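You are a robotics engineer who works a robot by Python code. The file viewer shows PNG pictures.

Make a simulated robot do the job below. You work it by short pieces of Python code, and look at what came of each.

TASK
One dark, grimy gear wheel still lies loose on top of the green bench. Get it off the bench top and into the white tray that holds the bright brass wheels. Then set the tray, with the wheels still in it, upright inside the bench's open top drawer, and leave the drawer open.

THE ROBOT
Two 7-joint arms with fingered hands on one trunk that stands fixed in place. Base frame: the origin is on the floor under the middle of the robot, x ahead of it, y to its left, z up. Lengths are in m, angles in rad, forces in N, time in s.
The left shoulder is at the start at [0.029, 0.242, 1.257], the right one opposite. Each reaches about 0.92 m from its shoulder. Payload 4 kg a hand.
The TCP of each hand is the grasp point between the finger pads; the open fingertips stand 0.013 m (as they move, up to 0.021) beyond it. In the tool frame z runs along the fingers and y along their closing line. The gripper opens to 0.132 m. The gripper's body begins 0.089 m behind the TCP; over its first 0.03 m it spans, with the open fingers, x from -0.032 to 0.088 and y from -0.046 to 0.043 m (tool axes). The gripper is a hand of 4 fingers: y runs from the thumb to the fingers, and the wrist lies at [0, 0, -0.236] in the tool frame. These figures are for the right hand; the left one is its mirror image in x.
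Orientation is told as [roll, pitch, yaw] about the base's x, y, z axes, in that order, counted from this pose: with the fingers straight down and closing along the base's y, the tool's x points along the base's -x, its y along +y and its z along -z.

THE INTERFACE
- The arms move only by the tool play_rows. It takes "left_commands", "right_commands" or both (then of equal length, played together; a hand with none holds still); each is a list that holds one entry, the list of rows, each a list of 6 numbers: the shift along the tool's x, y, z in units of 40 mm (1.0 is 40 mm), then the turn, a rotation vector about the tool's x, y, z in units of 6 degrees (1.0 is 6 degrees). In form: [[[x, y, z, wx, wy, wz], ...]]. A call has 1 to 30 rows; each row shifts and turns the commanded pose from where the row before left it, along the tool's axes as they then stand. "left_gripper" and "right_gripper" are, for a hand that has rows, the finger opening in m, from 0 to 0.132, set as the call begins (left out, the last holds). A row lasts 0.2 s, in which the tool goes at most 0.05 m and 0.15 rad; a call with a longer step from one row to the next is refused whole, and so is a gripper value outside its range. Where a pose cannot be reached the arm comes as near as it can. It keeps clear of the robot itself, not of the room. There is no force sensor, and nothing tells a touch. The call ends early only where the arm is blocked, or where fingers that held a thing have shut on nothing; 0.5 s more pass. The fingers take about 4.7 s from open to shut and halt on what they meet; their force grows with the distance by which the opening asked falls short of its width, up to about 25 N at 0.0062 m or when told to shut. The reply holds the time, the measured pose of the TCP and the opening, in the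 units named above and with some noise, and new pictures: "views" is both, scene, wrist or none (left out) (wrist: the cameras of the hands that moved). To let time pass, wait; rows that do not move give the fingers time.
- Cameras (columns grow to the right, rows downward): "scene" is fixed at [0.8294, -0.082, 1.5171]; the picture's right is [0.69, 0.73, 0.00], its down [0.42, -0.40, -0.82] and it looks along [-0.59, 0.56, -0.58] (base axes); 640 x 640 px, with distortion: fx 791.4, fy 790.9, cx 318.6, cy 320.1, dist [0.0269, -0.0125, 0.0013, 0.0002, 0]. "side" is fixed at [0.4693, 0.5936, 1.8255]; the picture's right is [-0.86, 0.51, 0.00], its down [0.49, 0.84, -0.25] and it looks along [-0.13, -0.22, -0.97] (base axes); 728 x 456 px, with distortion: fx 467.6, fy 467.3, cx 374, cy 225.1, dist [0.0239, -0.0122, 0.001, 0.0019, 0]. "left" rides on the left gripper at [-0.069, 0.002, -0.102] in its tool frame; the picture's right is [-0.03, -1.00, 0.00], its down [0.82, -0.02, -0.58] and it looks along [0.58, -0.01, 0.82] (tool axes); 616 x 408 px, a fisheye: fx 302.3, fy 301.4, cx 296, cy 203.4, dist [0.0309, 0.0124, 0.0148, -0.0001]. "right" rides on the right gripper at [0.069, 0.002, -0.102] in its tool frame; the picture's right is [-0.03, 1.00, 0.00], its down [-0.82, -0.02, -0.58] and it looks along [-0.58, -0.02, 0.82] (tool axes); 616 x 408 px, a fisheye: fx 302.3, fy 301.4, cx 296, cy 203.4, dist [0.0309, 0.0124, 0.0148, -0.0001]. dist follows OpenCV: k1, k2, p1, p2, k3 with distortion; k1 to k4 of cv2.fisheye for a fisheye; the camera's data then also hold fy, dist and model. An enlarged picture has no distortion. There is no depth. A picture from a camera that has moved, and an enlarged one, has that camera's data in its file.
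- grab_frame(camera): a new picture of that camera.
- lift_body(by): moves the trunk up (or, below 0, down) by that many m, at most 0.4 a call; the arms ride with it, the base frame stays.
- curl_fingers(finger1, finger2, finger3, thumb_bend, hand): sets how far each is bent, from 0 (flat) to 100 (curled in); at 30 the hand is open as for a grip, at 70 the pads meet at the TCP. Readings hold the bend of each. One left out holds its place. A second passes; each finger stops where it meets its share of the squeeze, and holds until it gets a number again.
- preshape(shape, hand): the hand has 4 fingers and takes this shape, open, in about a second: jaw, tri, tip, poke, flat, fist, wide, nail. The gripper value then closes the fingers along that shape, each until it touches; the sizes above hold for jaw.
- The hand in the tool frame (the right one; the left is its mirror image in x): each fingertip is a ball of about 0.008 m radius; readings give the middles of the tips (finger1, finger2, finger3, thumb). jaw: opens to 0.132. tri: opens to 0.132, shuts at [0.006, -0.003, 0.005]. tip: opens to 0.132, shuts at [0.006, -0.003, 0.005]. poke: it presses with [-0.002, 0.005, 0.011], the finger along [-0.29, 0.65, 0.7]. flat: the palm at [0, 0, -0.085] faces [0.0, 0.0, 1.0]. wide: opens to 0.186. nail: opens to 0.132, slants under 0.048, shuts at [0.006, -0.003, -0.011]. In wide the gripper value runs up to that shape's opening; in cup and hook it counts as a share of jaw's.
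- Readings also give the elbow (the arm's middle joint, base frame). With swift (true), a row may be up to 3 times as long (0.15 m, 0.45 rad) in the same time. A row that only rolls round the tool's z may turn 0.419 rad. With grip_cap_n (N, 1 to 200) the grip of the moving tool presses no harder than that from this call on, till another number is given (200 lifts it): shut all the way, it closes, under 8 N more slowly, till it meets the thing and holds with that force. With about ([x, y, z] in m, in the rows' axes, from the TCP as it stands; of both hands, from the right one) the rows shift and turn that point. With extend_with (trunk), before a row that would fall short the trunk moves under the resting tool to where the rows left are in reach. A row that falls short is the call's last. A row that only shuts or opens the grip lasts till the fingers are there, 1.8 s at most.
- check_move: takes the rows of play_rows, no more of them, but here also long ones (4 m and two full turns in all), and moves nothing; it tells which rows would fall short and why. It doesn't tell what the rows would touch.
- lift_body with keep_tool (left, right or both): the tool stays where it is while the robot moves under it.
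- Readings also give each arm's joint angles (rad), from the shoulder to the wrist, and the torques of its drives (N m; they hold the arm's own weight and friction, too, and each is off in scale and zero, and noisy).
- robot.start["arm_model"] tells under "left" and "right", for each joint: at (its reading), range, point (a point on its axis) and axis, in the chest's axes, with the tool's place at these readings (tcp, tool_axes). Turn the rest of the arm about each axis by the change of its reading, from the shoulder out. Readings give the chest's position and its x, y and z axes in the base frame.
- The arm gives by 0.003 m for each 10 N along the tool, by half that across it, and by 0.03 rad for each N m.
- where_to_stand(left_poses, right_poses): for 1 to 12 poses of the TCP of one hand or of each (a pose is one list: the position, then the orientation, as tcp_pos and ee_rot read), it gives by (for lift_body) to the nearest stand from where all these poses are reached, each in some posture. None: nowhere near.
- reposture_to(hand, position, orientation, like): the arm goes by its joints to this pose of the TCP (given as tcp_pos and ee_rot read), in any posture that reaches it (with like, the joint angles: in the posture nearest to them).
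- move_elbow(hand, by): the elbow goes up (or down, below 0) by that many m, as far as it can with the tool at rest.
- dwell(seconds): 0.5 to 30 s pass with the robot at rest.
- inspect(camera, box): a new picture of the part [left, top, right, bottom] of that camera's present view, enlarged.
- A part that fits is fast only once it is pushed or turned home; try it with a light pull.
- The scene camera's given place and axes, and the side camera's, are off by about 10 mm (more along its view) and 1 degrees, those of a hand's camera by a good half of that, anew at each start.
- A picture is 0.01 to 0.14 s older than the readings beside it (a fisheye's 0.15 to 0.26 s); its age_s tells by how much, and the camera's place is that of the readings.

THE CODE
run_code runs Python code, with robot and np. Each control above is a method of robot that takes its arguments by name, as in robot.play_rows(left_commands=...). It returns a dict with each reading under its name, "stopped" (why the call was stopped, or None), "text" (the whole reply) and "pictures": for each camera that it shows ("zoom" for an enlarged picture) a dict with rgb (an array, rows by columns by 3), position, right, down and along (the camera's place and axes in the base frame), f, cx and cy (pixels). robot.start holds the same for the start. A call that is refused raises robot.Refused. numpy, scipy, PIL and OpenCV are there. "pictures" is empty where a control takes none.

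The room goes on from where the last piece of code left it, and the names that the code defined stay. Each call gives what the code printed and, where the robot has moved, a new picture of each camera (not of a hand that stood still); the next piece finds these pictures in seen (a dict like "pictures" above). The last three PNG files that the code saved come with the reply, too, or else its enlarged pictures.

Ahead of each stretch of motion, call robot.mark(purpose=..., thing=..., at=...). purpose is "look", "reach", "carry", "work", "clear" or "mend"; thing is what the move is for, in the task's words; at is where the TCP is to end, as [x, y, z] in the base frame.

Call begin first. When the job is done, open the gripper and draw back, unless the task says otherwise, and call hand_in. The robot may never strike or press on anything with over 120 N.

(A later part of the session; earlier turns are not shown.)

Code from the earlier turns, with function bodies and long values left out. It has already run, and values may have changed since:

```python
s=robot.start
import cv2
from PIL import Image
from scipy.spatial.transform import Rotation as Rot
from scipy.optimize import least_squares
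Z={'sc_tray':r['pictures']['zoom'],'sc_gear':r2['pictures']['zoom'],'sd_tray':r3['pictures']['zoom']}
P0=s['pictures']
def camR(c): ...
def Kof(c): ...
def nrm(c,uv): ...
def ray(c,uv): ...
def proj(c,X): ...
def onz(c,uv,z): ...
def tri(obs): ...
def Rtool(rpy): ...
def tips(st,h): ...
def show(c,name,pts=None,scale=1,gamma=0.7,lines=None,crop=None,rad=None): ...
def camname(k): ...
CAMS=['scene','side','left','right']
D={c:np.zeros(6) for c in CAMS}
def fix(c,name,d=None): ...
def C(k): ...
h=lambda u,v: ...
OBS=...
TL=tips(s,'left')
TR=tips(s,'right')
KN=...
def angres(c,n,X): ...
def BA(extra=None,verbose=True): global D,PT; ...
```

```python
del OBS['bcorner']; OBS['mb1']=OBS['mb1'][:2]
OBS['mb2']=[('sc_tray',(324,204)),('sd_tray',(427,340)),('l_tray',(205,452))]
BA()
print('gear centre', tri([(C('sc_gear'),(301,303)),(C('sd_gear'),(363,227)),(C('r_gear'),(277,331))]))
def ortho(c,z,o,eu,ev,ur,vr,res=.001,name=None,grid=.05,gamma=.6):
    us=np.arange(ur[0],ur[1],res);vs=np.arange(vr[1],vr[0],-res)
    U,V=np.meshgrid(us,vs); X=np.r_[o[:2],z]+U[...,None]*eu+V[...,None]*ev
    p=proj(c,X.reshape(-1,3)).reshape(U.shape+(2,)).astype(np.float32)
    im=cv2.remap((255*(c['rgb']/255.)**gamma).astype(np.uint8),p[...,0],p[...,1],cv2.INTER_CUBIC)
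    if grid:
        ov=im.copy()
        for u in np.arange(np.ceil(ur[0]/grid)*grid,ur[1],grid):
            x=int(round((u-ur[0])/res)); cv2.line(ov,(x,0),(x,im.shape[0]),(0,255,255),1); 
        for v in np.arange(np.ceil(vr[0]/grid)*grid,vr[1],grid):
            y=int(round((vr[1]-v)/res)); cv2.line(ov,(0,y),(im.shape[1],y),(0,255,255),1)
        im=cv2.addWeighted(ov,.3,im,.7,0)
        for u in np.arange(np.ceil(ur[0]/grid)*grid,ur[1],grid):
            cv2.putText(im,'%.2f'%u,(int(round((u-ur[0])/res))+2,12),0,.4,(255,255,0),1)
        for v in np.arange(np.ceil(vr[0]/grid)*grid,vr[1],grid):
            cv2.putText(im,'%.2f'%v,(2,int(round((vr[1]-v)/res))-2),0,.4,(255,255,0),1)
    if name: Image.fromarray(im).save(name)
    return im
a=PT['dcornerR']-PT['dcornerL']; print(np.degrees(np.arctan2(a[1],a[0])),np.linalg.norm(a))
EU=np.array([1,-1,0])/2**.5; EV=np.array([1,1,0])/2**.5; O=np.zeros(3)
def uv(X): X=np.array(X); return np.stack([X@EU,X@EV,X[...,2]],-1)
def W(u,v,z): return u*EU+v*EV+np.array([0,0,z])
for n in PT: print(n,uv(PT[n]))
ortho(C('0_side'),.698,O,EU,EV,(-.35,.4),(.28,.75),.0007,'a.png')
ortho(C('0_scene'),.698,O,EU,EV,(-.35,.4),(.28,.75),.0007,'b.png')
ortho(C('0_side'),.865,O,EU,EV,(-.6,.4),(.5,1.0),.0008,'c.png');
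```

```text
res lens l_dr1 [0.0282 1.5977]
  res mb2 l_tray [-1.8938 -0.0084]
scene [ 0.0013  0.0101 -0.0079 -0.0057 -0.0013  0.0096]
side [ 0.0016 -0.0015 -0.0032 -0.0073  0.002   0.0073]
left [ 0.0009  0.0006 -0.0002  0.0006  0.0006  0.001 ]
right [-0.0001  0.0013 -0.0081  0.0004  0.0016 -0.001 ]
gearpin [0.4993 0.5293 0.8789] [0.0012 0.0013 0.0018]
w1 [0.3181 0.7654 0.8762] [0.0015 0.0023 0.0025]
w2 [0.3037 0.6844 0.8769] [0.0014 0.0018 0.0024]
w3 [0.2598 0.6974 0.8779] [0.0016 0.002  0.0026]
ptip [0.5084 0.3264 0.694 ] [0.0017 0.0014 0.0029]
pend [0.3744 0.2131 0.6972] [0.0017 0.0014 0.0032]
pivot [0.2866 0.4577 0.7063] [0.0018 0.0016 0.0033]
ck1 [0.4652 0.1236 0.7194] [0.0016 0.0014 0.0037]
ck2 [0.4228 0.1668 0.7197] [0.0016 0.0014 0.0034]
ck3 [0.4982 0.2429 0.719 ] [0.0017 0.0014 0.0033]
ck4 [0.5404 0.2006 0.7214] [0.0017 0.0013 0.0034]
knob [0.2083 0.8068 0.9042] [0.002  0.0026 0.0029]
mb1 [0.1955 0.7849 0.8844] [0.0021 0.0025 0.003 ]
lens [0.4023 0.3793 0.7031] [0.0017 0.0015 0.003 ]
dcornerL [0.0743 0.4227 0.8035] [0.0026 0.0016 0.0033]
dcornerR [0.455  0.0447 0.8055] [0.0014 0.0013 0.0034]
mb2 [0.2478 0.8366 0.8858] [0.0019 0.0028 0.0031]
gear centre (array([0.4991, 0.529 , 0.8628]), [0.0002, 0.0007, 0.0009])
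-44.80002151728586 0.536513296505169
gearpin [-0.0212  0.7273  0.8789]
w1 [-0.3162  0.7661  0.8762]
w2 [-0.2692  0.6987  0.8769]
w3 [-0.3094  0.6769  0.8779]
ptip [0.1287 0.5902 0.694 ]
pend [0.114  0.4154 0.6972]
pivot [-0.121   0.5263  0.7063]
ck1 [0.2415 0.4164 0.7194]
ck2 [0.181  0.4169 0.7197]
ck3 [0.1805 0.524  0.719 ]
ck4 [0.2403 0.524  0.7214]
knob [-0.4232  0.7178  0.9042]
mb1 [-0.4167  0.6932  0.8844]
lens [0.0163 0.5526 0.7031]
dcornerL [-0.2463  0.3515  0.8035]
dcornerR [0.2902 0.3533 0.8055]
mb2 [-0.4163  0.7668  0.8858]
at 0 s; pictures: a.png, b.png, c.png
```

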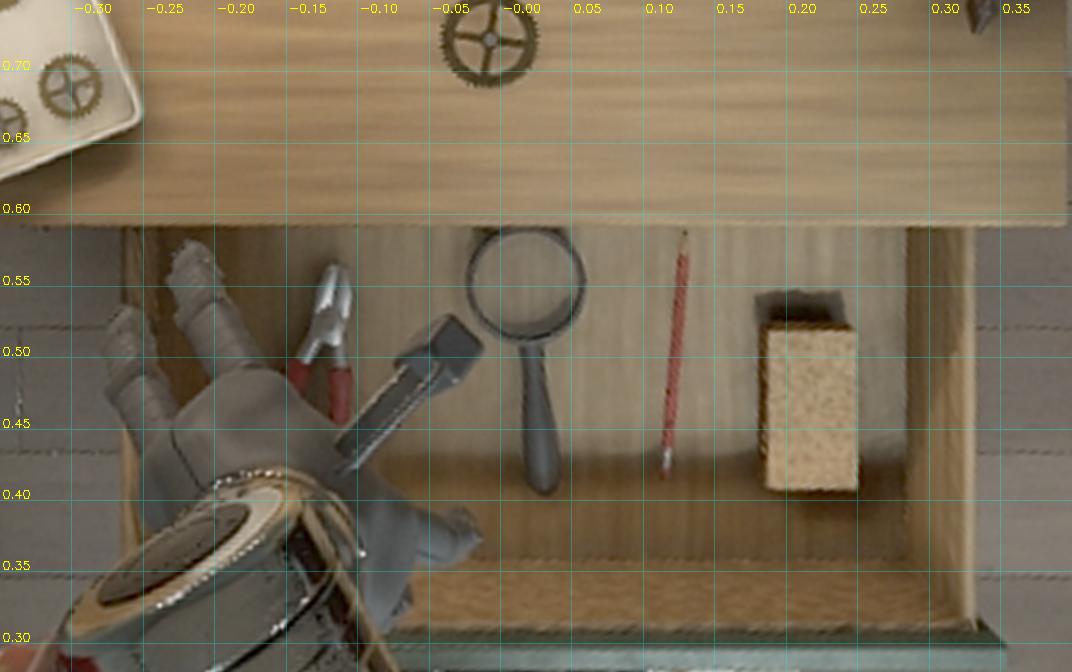

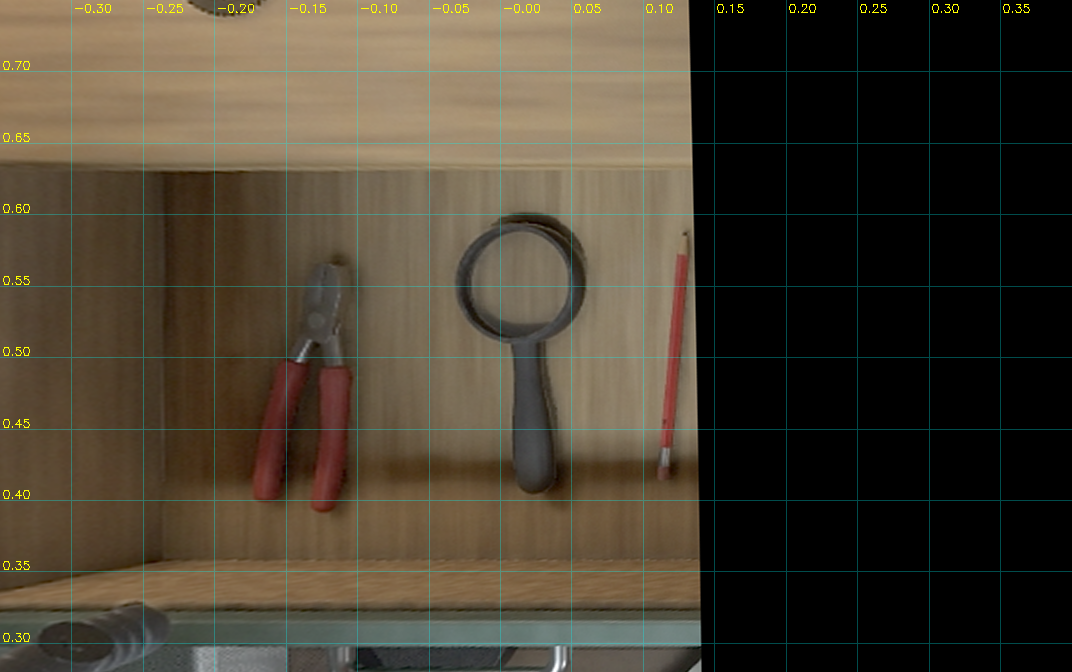

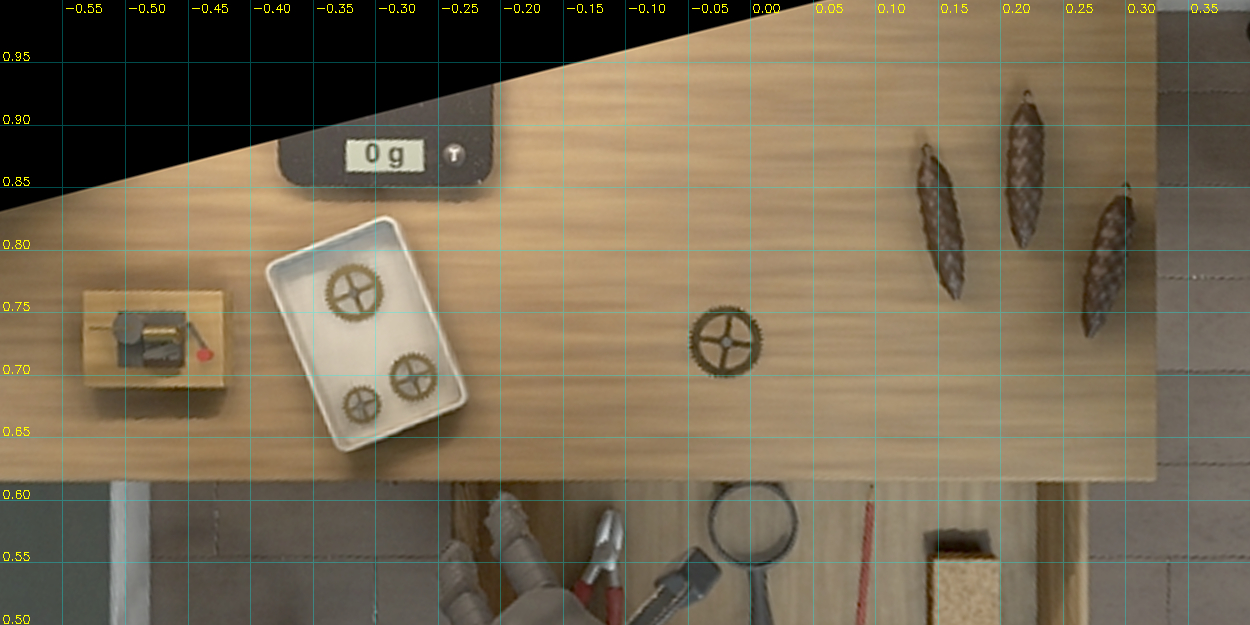

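```python
Z['sc_tray2']=robot.inspect(camera='scene',box=[408,222,552,366])['pictures']['zoom']
Z['sd_tray2']=robot.inspect(camera='side',box=[405,312,565,412])['pictures']['zoom']
ims=[]
for z in (.882,.886):
    ims.append(np.concatenate([ortho(C(k),z,O,EU,EV,(-.41,-.2),(.62,.84),.0004,grid=.02) for k in ('sc_tray2','sd_tray2','l_tray')],1))
Image.fromarray(np.concatenate(ims,0)).save('a.png')
ims=[ortho(C(k),.70,O,EU,EV,(-.25,.15),(.33,.65),.0005,grid=.02) for k in ('sc_dr','sd_dr','0_left','0_right')]
Image.fromarray(np.concatenate([np.concatenate(ims[:2],1),np.concatenate(ims[2:],1)],0)).save('b.png')
show(Z['sc_tray2'],'c.png',scale=2)
```

```text
at 0 s; pictures: a.png, b.png, c.png
```

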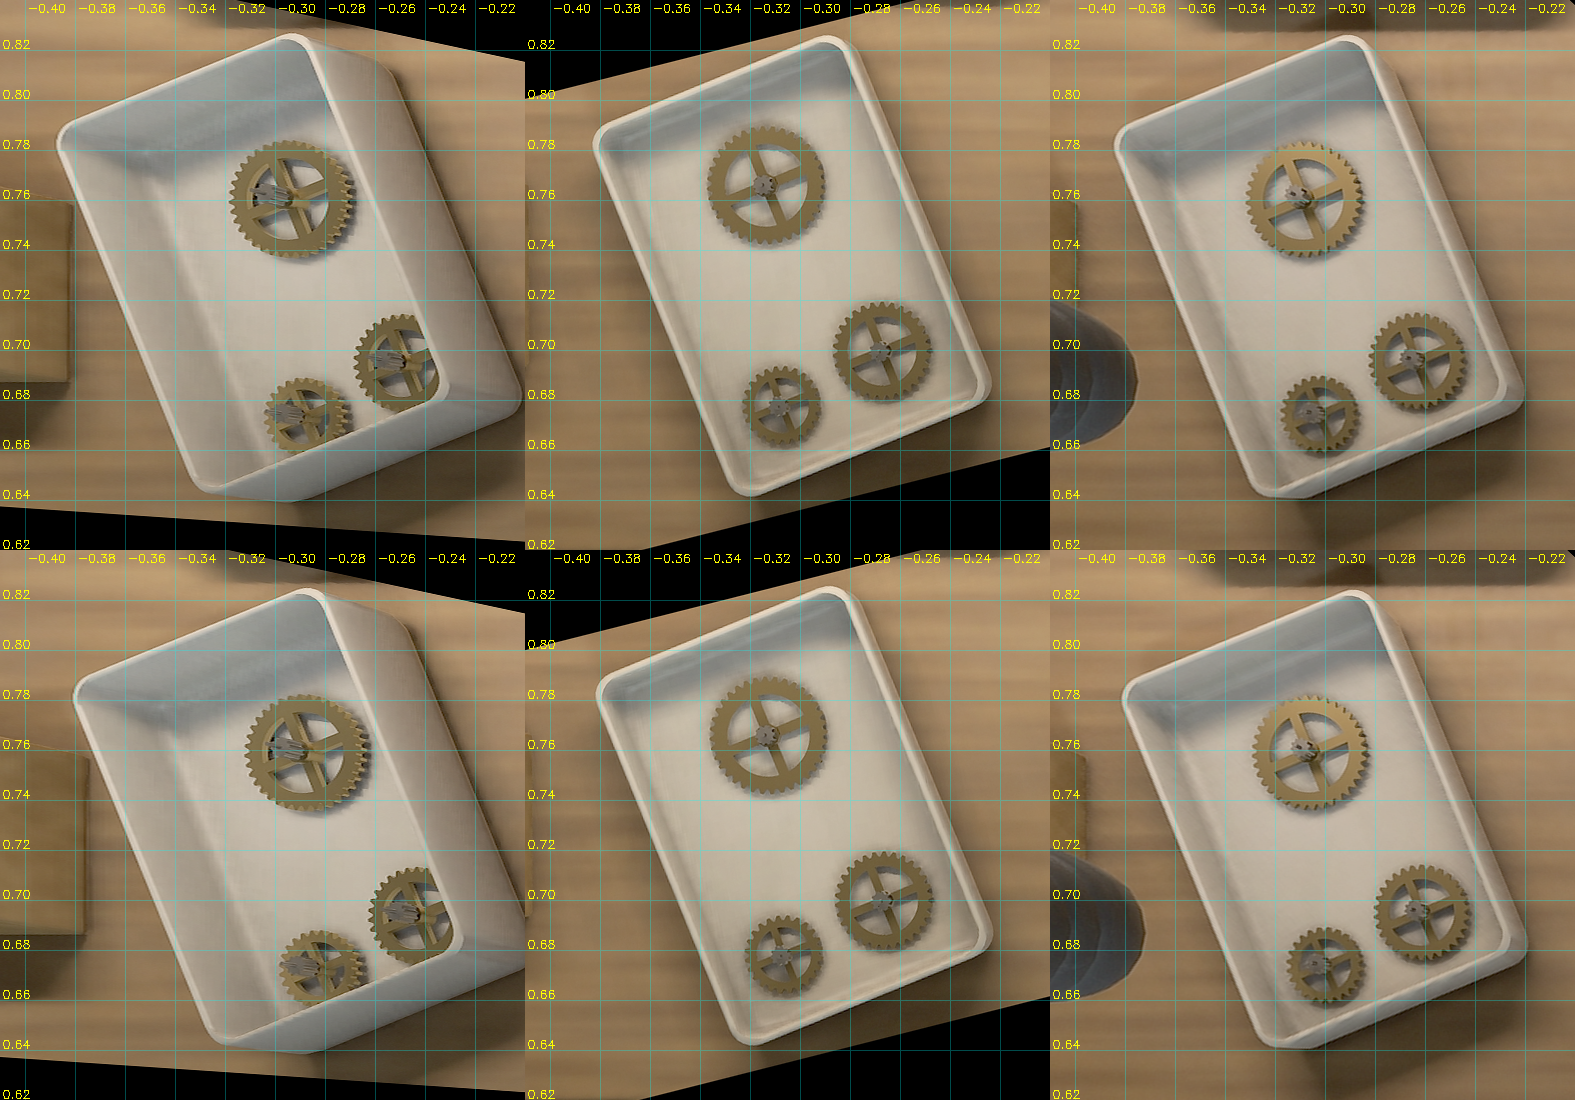

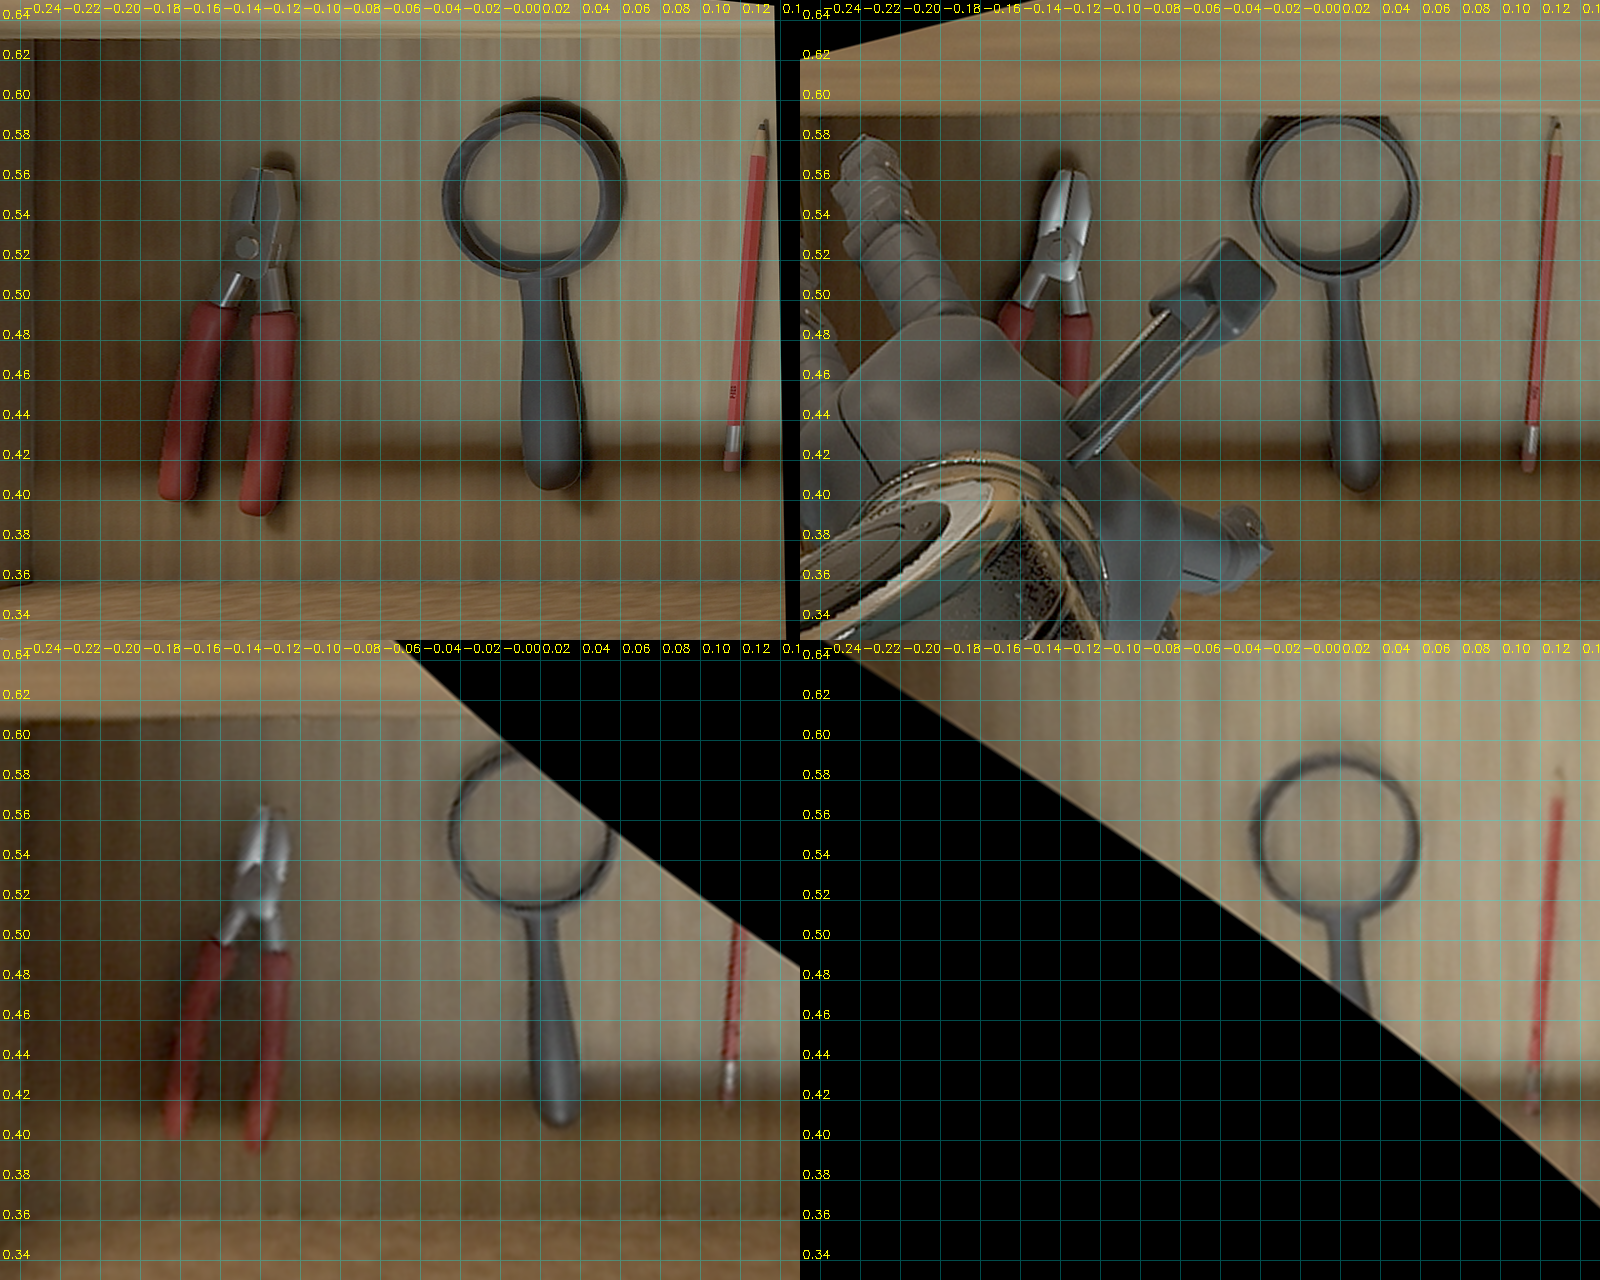

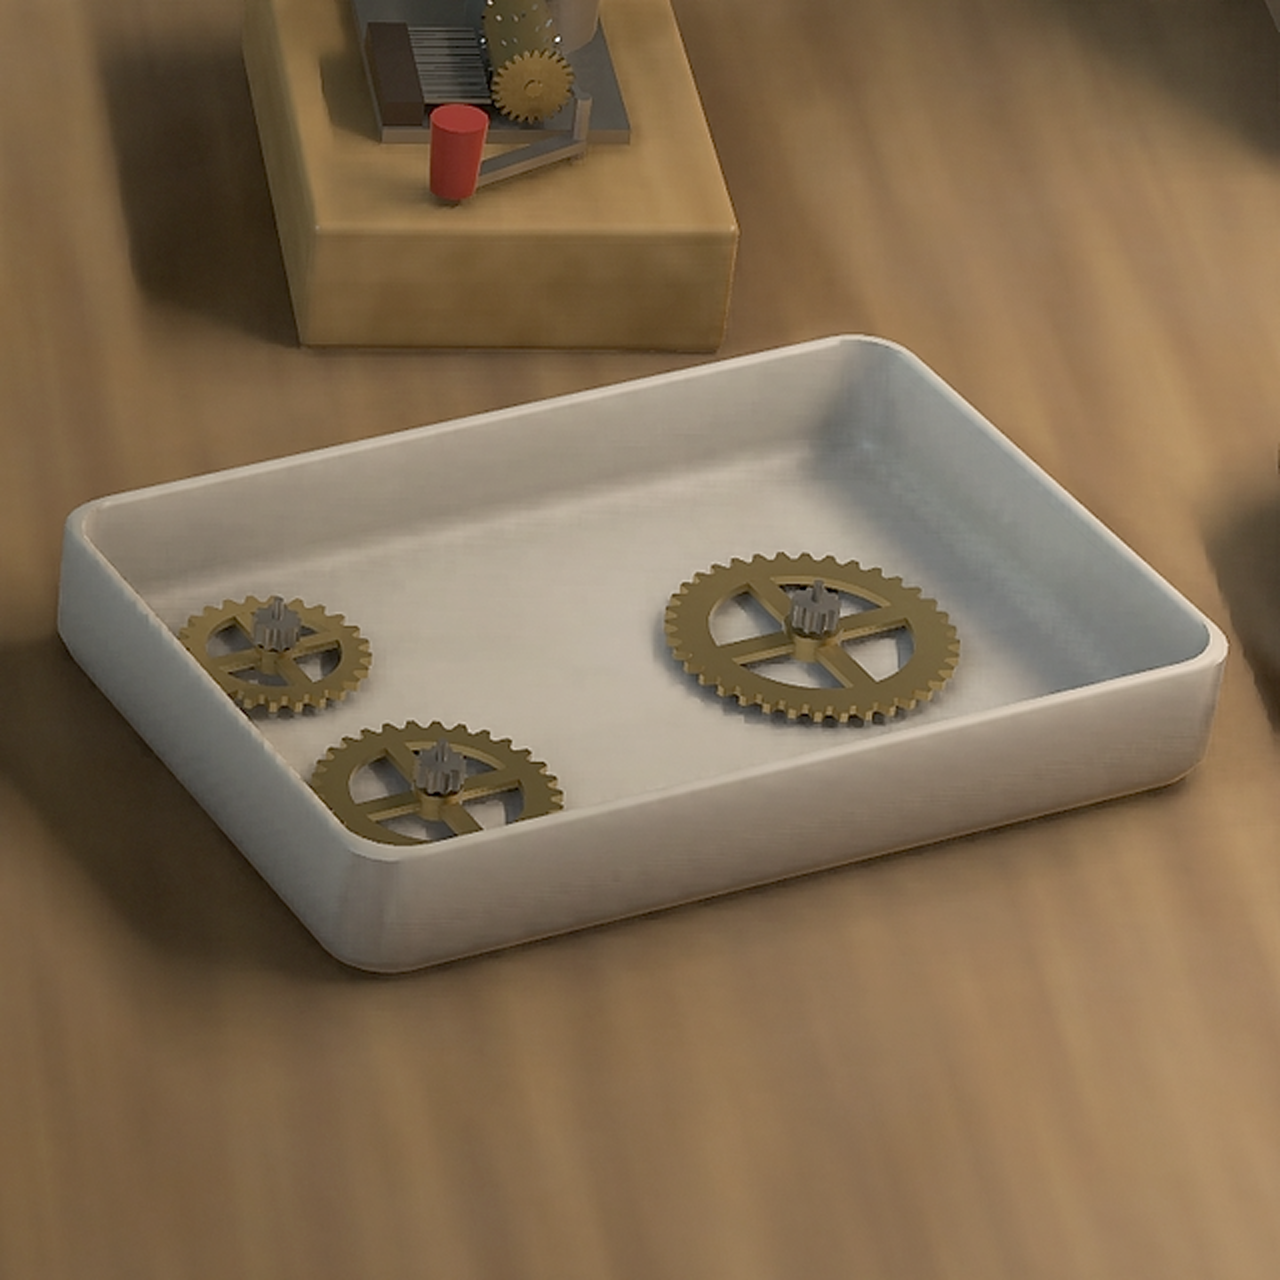

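```python
def rrect(cu,cv_,ang,L,Wd,r,z,n=6):
    pts=[]
    for i,(sx,sy) in enumerate([(1,1),(-1,1),(-1,-1),(1,-1)]):
        for t in np.linspace(i*np.pi/2,(i+1)*np.pi/2,n):
            pts.append([sx*(Wd/2-r)+r*np.cos(t),sy*(L/2-r)+r*np.sin(t)])
    pts=np.array(pts+pts[:1]); c,s_=np.cos(ang),np.sin(ang); q=pts@np.array([[c,s_],[-s_,c]])+[cu,cv_]
    return np.array([W(a,b,z) for a,b in q])
im=ortho(C('sd_tray2'),.886,O,EU,EV,(-.41,-.2),(.63,.84),.0002,grid=0,gamma=1)
hsv=cv2.cvtColor(im,cv2.COLOR_RGB2HSV); m=((hsv[...,1]<95)&(hsv[...,2]>40)).astype(np.uint8)
m=cv2.morphologyEx(m,cv2.MORPH_OPEN,np.ones((3,3)))
cn=max(cv2.findContours(m,cv2.RETR_EXTERNAL,cv2.CHAIN_APPROX_NONE)[0],key=cv2.contourArea)
(cx,cy),(w_,h_),an=cv2.minAreaRect(cn); print(-.41+cx*.0002,.84-cy*.0002,w_*.0002,h_*.0002,an)
TRAY=[-.41+cx*.0002,.84-cy*.0002,np.radians((90-an)%90)]
show(C('sc_tray2'),'a.png',scale=1.6,lines=[rrect(*TRAY,.16,.11,.01,.886),rrect(*TRAY,.16,.11,.01,.860)])
# drawer floor corner from the scene and left cameras
print('floor corner L',[uv(x) if i==0 else x for i,x in enumerate(tri([(C('sc_dr'),(209,188)),(C('l_dr1'),(334,484))]))])
print('floor corner R',[uv(x) if i==0 else x for i,x in enumerate(tri([(C('sd_dr'),(192,100)),(C('l_dr2'),(325,215))]))])
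Z['sc_dr2']=robot.inspect(camera='scene',box=[190,400,420,630])['pictures']['zoom']
show(C('sc_dr2'),'b.png',scale=1.8,gamma=.55,lines=[rrect(-.047,.445,0,.16,.11,.01,.70)])

CMD={'left':[np.array(s['left_tcp_pos']),Rtool([0,0,0])]}
def Ryaw(deg): return Rtool([0,0,np.radians(deg)])
def rows_from(poses,hand='left',start=None):
    p,R=start or CMD[hand]; rows=[]
    for p2,R2 in poses:
        rows.append([float(x) for x in np.r_[R.T@(p2-p)/.04,Rot.from_matrix(R.T@R2).as_rotvec()/np.radians(6)]]); p,R=p2,R2
    return rows
plan=[(W(-.05,.484,.80),Ryaw(45)),(W(-.05,.484,.708),Ryaw(45)),(W(-.092,.484,.708),Ryaw(45)),(W(-.005,.504,.708),Ryaw(45)),
(W(-.005,.504,.93),Ryaw(45)),(W(-.021,.727,.93),Ryaw(45)),(W(-.021,.727,.875),Ryaw(45)),(W(-.021,.727,.94),Ryaw(45)),(W(-.32,.717,.94),Ryaw(67)),(W(-.303,.733,.88),Ryaw(67)),(W(-.303,.733,.95),Ryaw(67)),(W(-.048,.455,.93),Ryaw(45)),(W(-.048,.455,.71),Ryaw(45))]
print(robot.check_move(left_commands=[rows_from(plan)])['text'])
```

```text
-0.3030968383789062 0.7340768920898437 0.16037789306640626 0.11170314941406251 67.73340606689453
floor corner L [array([-0.2397,  0.3581,  0.695 ]), [0.0001, 0.0001]]
floor corner R [array([0.2923, 0.3506, 0.6803]), [0.0016, 0.0016]]
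left hand would fall short: row 12 (row 12: joint 6, 7 at its end (1 is at the shoulder); short by 0.007 m and 0.0 rad; another posture of the arm reaches the last pose; with extend_with the robot looks for a place from which the rows are in reach)
left fingertips at the last pose, as now bent (base frame): [[0.248, 0.42, 0.706], [0.222, 0.395, 0.706], [0.327, 0.29, 0.706], [0.352, 0.315, 0.706]]
at 0 s; pictures: scene, side, a.png, b.png
```

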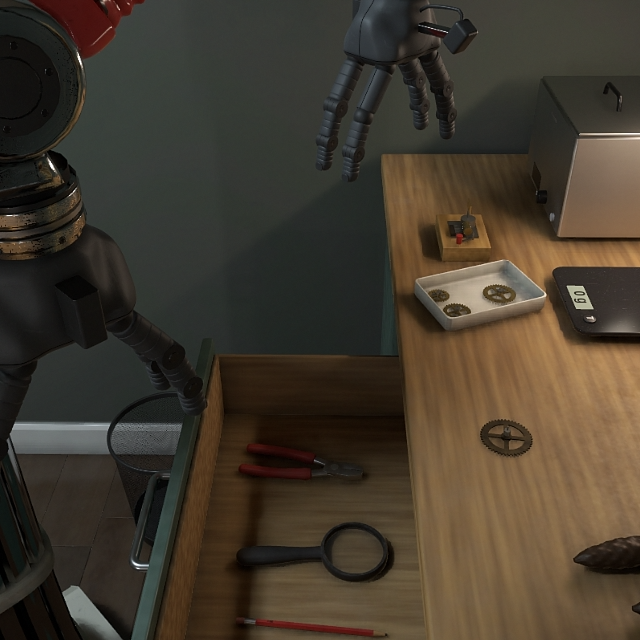

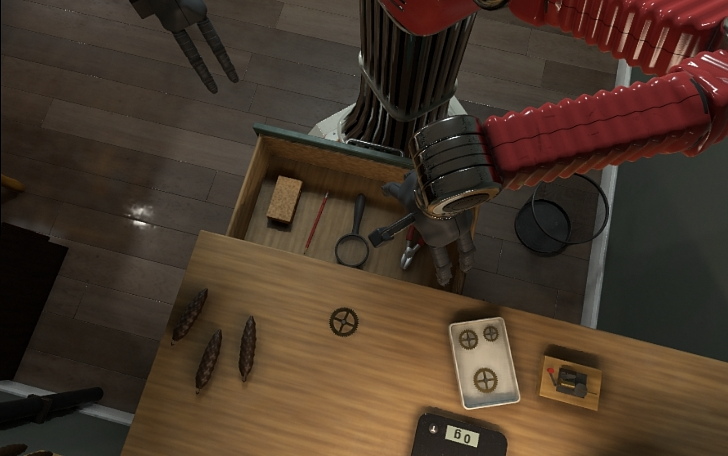

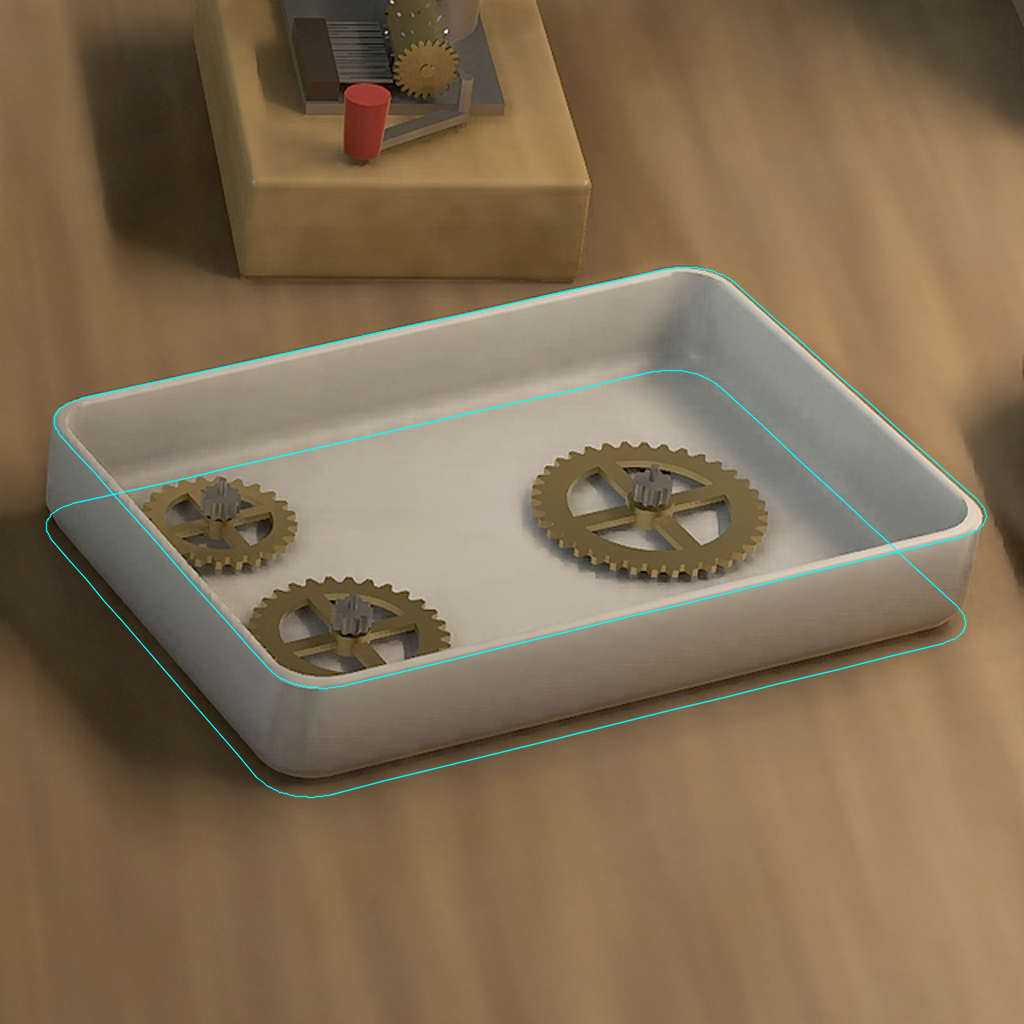

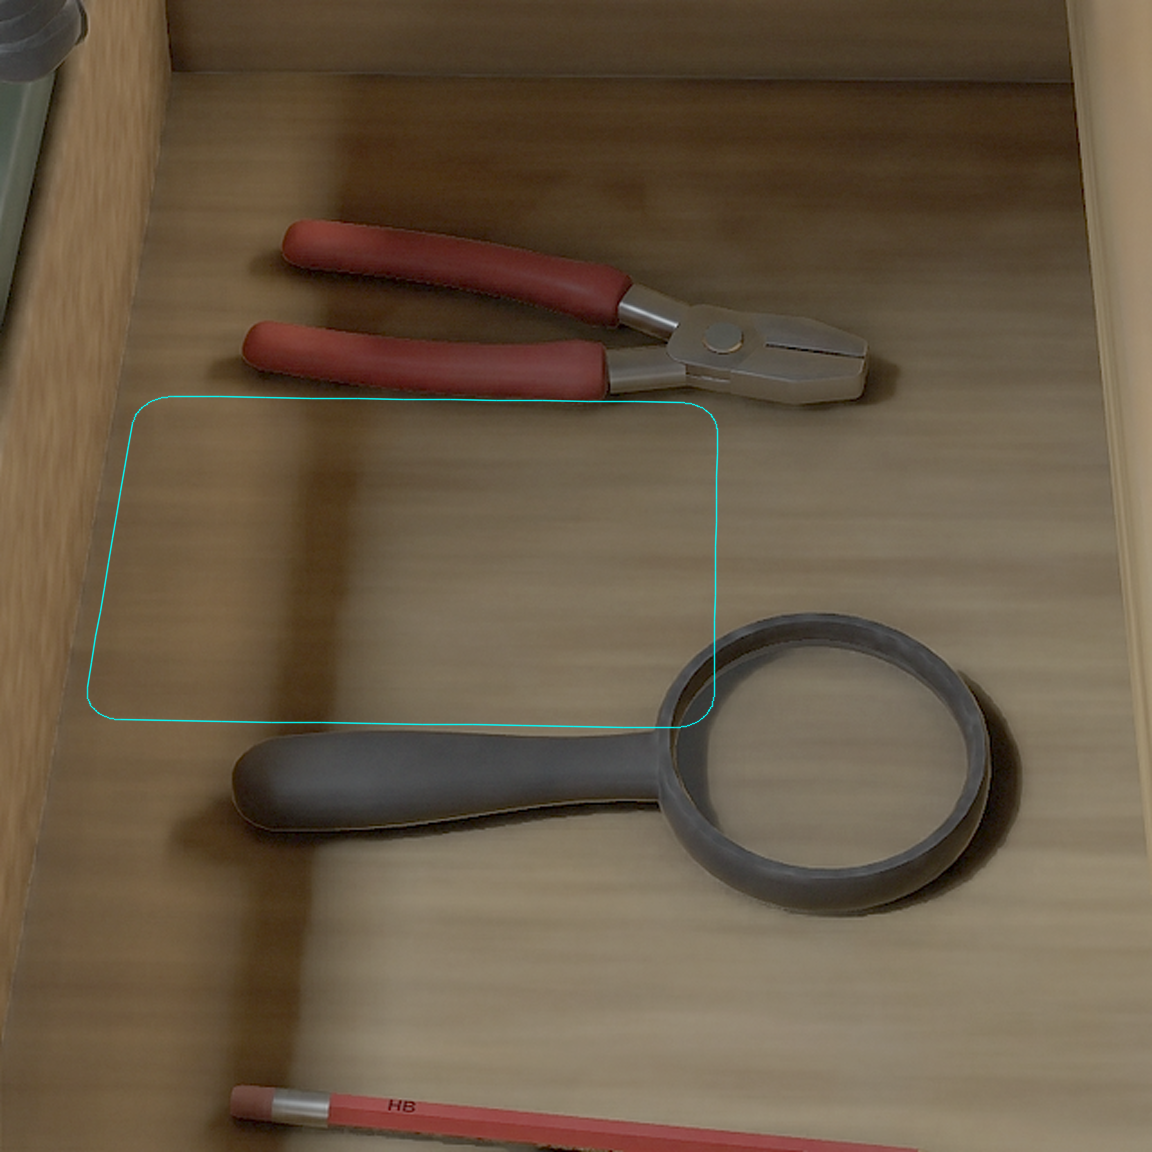

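```python
AM=s['arm_model']['left']
def fk(q,st=s,dz=0):
    Rc=np.array(st['chest axes']).T; pc=np.array(st['chest position'])+[0,0,dz]
    R=np.eye(3);t=np.zeros(3);pts=[]
    for i in range(7):
        p=np.array(AM['point'][i]);a=np.array(AM['axis'][i]);a=a/np.linalg.norm(a)
        pts.append(pc+Rc@(R@p+t))
        Ri=Rot.from_rotvec(a*(q[i]-AM['at'][i])).as_matrix()
        t=t+R@(p-Ri@p);R=R@Ri
    return pc+Rc@(R@np.array(AM['tcp'])+t),Rc@R@np.array(AM['tool_axes']).T,np.array(pts)
RG=np.array(AM['range'])
def ik(p,R,q0,st=s,dz=0,w=1e-3):
    def f(q):
        a,b,_=fk(q,st,dz); x=(q-RG.mean(1))/(np.diff(RG)[:,0]/2)
        return np.r_[a-p,.3*Rot.from_matrix(b@R.T).as_rotvec(),w*x**4]
    o=least_squares(f,np.clip(q0,RG[:,0]+1e-3,RG[:,1]-1e-3),bounds=(RG[:,0],RG[:,1]));return o.x,np.linalg.norm(o.fun[:6])
q=np.array(s['left_joint angles']); print(fk(q)[:2])
for dz in (0,.08):
  q=np.array(s['left_joint angles'])
  for p,R in plan:
    q,e=ik(p,R,q,dz=dz); print(dz,uv(p),q.round(2),round(e,4),'elbow',uv(fk(q,dz=dz)[2][3]).round(2))
plan2=plan[:11]+[(W(-.12,.51,.93),Ryaw(52)),(W(-.048,.47,.80),Ryaw(45)),(W(-.048,.455,.75),Ryaw(45)),(W(-.048,.455,.71),Ryaw(45)),(W(-.048,.455,.76),Ryaw(45)),(W(-.048,.5,.95),Ryaw(30))]
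print(robot.check_move(left_commands=[rows_from(plan2)])['text'])
# the steel box behind the tray
for uvp in [(556,238),(640,238),(530,178)]: print(uv(onz(C('0_scene'),uvp,.87)))
print(uv(onz(C('0_scene'),(383,154),.86)))
```

```text
(array([0.3235, 0.4958, 1.186 ]), array([[-1.    , -0.0005, -0.0007],
       [-0.0005,  1.    , -0.0006],
       [ 0.0007, -0.0006, -1.    ]]))
0 [-0.05   0.484  0.8  ] [-0.2   0.74 -0.01  2.14  0.73 -1.76  2.74] 0.0 elbow [-0.34  0.34  1.  ]
0 [-0.05   0.484  0.708] [-0.21  0.37  0.12  1.92  0.39 -1.7   2.38] 0.0 elbow [-0.28  0.25  0.93]
0 [-0.092  0.484  0.708] [-0.31  0.43  0.18  1.95  0.46 -1.65  2.36] 0.0 elbow [-0.31  0.24  0.95]
0 [-0.005  0.504  0.708] [-0.07  0.33  0.06  1.82  0.33 -1.73  2.38] 0.0 elbow [-0.23  0.27  0.92]
0 [-0.005  0.504  0.93 ] [ 0.19  0.93 -0.14  2.23  1.07 -1.98  3.  ] 0.0 elbow [-0.3   0.43  1.05]
0 [-0.021  0.727  0.93 ] [ 1.34  1.21 -1.48  1.41  1.51 -1.41  2.55] 0.0 elbow [-0.27  0.52  1.22]
0 [-0.021  0.727  0.875] [ 1.13  1.16 -1.32  1.35  1.43 -1.35  2.53] 0.0 elbow [-0.26  0.52  1.19]
0 [-0.021  0.727  0.94 ] [ 1.38  1.22 -1.5   1.42  1.52 -1.42  2.56] 0.0 elbow [-0.27  0.52  1.23]
0 [-0.32   0.717  0.94 ] [ 0.43  1.81 -0.96  1.41  1.91 -1.09  2.34] 0.0 elbow [-0.4   0.43  1.32]
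0 [-0.303  0.733  0.88 ] [ 0.24  1.65 -0.77  1.29  1.83 -1.06  2.35] 0.0 elbow [-0.39  0.46  1.27]
0 [-0.303  0.733  0.95 ] [ 0.25  1.79 -0.74  1.36  1.92 -1.13  2.35] 0.0 elbow [-0.39  0.45  1.32]
0 [-0.048  0.455  0.93 ] [-0.1   0.9   0.1   2.42  1.06 -2.01  3.  ] 0.0041 elbow [-0.35  0.39  1.04]
0 [-0.048  0.455  0.71 ] [-0.26  0.29  0.13  2.    0.32 -1.72  2.36] 0.0 elbow [-0.27  0.22  0.93]
0.08 [-0.05   0.484  0.8  ] [-0.21  0.42  0.09  1.95  0.43 -1.71  2.43] 0.0 elbow [-0.29  0.26  1.02]
0.08 [-0.05   0.484  0.708] [-0.17  0.17  0.21  1.68  0.21 -1.52  2.17] 0.0 elbow [-0.23  0.21  0.99]
0.08 [-0.092  0.484  0.708] [-0.24  0.22  0.27  1.71  0.28 -1.49  2.13] 0.0 elbow [-0.26  0.21  1.  ]
0.08 [-0.005  0.504  0.708] [-0.04  0.15  0.17  1.58  0.16 -1.53  2.18] 0.0 elbow [-0.19  0.24  0.99]
0.08 [-0.005  0.504  0.93 ] [ 0.08  0.9  -0.22  2.13  0.91 -1.79  2.93] 0.0 elbow [-0.32  0.41  1.11]
0.08 [-0.021  0.727  0.93 ] [ 1.02  1.13 -1.22  1.31  1.38 -1.33  2.52] 0.0 elbow [-0.26  0.52  1.25]
0.08 [-0.021  0.727  0.875] [ 0.73  1.   -0.85  1.2   1.19 -1.36  2.44] 0.0 elbow [-0.24  0.5   1.19]
0.08 [-0.021  0.727  0.94 ] [ 1.07  1.14 -1.26  1.33  1.4  -1.34  2.52] 0.0 elbow [-0.26  0.52  1.26]
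0.08 [-0.32   0.717  0.94 ] [ 0.37  1.67 -1.    1.32  1.87 -0.97  2.33] 0.0 elbow [-0.39  0.45  1.35]
0.08 [-0.303  0.733  0.88 ] [ 0.18  1.46 -0.71  1.15  1.71 -1.02  2.32] 0.0 elbow [-0.38  0.46  1.28]
0.08 [-0.303  0.733  0.95 ] [ 0.22  1.63 -0.76  1.28  1.82 -1.05  2.35] 0.0 elbow [-0.39  0.46  1.34]
0.08 [-0.048  0.455  0.93 ] [-0.2   0.86 -0.02  2.31  0.85 -1.82  2.93] 0.0 elbow [-0.36  0.36  1.11]
0.08 [-0.048  0.455  0.71 ] [-0.23  0.14  0.19  1.75  0.19 -1.52  2.2 ] 0.0 elbow [-0.23  0.19  0.99]
every row is in reach
left fingertips at the last pose, as now bent (base frame): [[0.298, 0.46, 0.946], [0.267, 0.442, 0.946], [0.34, 0.314, 0.946], [0.372, 0.332, 0.946]]
[-0.4755  0.8824  0.87  ]
[-0.4765  1.0166  0.87  ]
[-0.6987  0.8832  0.87  ]
[-0.829   0.6178  0.86  ]
at 0 s; pictures: scene, side
```

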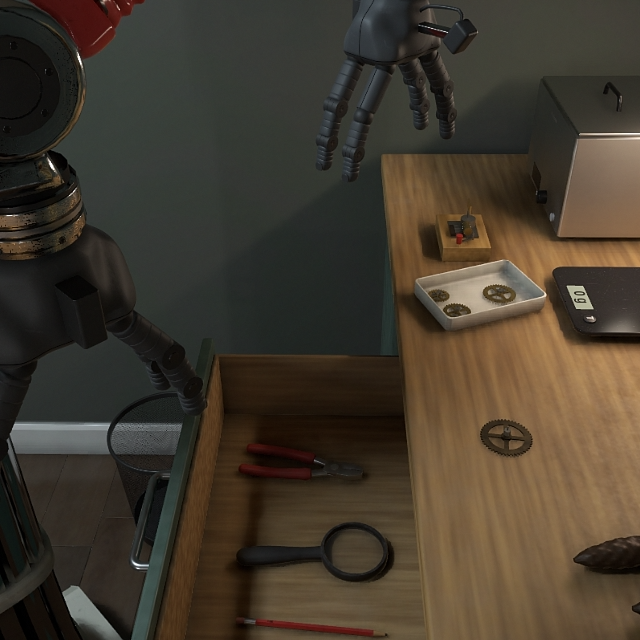

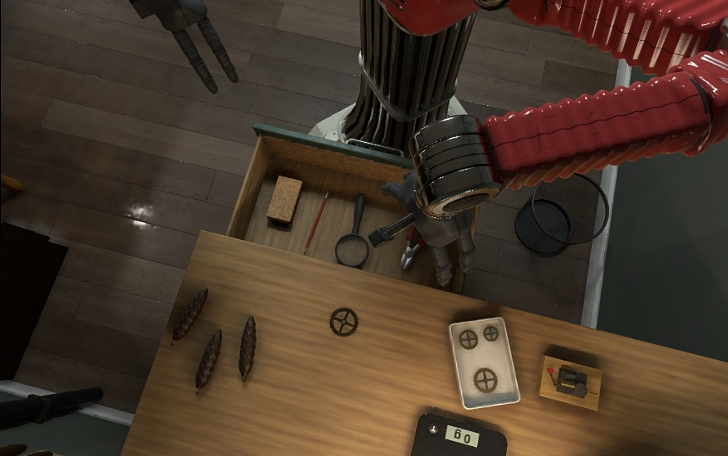

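```python
from scipy.interpolate import PchipInterpolator
CUR=np.r_[uv(s['left_tcp_pos']),0.]
def path(wps,vmax=.035,n=None,wmax=7.,start=None):
    A=np.array([CUR if start is None else start]+[list(w) for w in wps],float)
    wt=np.array([1,1,1,vmax/wmax])
    t=np.r_[0,np.cumsum(np.linalg.norm(np.diff(A,axis=0)*wt,axis=1))]
    f=PchipInterpolator(t,A); tt=np.linspace(0,t[-1],2000); Q=f(tt); dQ=np.diff(Q,axis=0)
    S=np.r_[0,np.cumsum(np.maximum(np.linalg.norm(dQ[:,:3],axis=1),np.abs(dQ[:,3])*wt[3]))]
    def prof(n):
        i=np.arange(n)+.5; return np.minimum(1,np.minimum(i/2.5,(n-i)/3.5))
    if n is None:
        n=2
        while S[-1]*prof(n).max()/prof(n).sum()>vmax: n+=1
    ss=np.cumsum(prof(n))/prof(n).sum()*S[-1]
    return f(np.interp(ss,S,tt))
pose=lambda a:(W(*a[:3]),Ryaw(a[3]))
def chk(Q): return robot.check_move(left_commands=[rows_from([pose(a) for a in Q],start=pose(CUR))])['text']
def rep(r):
    global ST; ST=r
    print('t',r['time_s'],'stopped',r['stopped'],'| cmd',CUR,'| tcp',uv(r['left_tcp_pos']),np.degrees(r['left_ee_rot']).round(2),'gap',r['left_finger_gap'])
    print(' q',r['left_joint angles'],'tau',r['left_joint torques'],'elbow',uv(r['left_elbow']),'chest',r['chest position'])
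    print(' bend',r['left_bend'],'tips',r['left_fingertips'])
def go(Q,g=None,**kw):
    global CUR
    rows=rows_from([pose(a) for a in Q],start=pose(CUR))
    if g is not None: kw['left_gripper']=g
    r=robot.play_rows(left_commands=[rows],**kw); CUR=np.array(Q[-1]); rep(r); return r
Q=path([(-.085,.53,.98,16),(-.056,.488,.82,42),(-.052,.484,.75,45)],vmax=.04)
t=chk(Q); print(len(Q),t)
if t.startswith('every'):
    robot.mark(purpose='reach',thing='pliers and magnifier in the drawer, to make room for the tray',at=W(-.052,.484,.709).tolist())
    r=go(Q,g=.074)
```

```text
15 every row is in reach
left fingertips at the last pose, as now bent (base frame): [[0.265, 0.443, 0.746], [0.24, 0.418, 0.746], [0.345, 0.313, 0.746], [0.37, 0.339, 0.746]]
t 4.2 stopped None | cmd [-0.052  0.484  0.75  45.   ] | tcp [-0.0523  0.483   0.7512] [ 0.23 -0.06 44.81] gap 0.0748
 q [-0.157, 0.949, -0.279, 2.044, 0.803, -1.475, 2.896] tau [4.3, 10.52, 5.84, 4.76, 0.11, -0.16, 0.16] elbow [-0.3603  0.3835  1.0427] chest [0.0098, -0.0003, 1.2573]
 bend [48.0, 48.0, 48.0, 48.0] tips [[-0.0182, 0.0443, 0.0044], [0.018, 0.0437, 0.0056], [0.0182, -0.0441, 0.0047], [-0.0178, -0.0455, 0.0057]]
at 4 s; pictures: scene, left, side
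```

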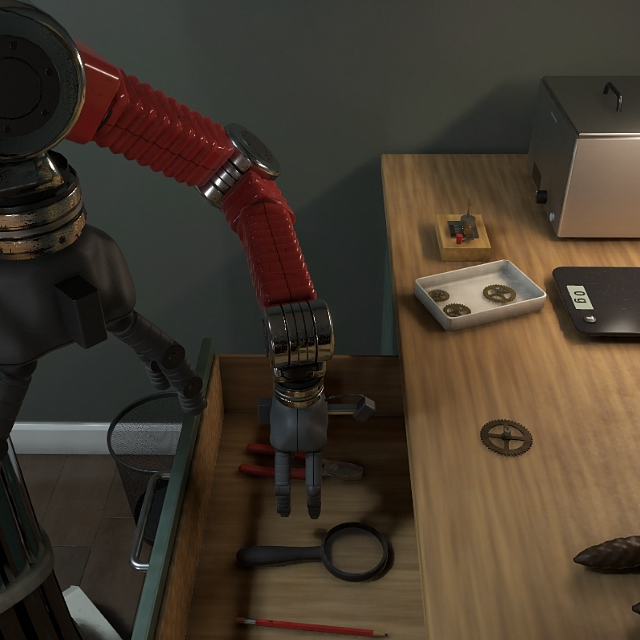

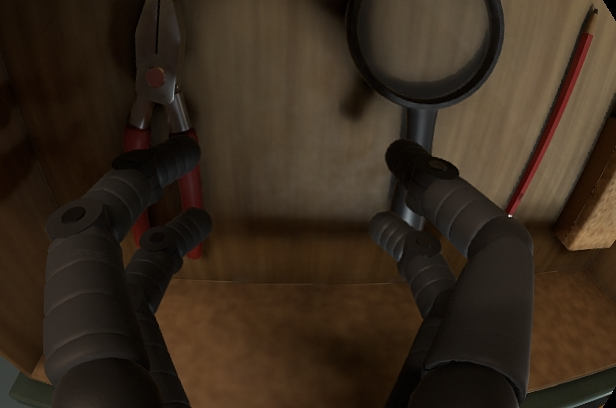

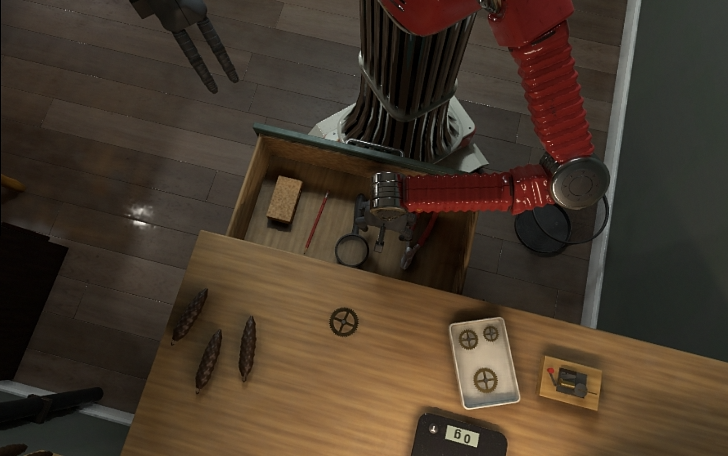

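```python
for k in ('left','scene','side'): Z['1_'+k]=seen[k]
ST1=ST
Z['sc_h1']=robot.inspect(camera='scene',box=[220,420,400,600])['pictures']['zoom']
pts=np.r_[tips(ST,'left'),[PT[n] for n in ('pivot','ptip','pend','lens','ck2','ck3')]]
show(C('1_left'),'a.png',pts,2.5,gamma=.55)
show(C('sc_h1'),'b.png',tips(ST,'left'),2,gamma=.5,rad=.008)
ims=[ortho(C(k),.693,O,EU,EV,(-.2,.15),(.33,.63),.0005,grid=.02) for k in ('sc_dr','1_left')]
Image.fromarray(np.concatenate(ims,1)).save('c.png')
```

```text
at 4 s; pictures: a.png, b.png, c.png
```

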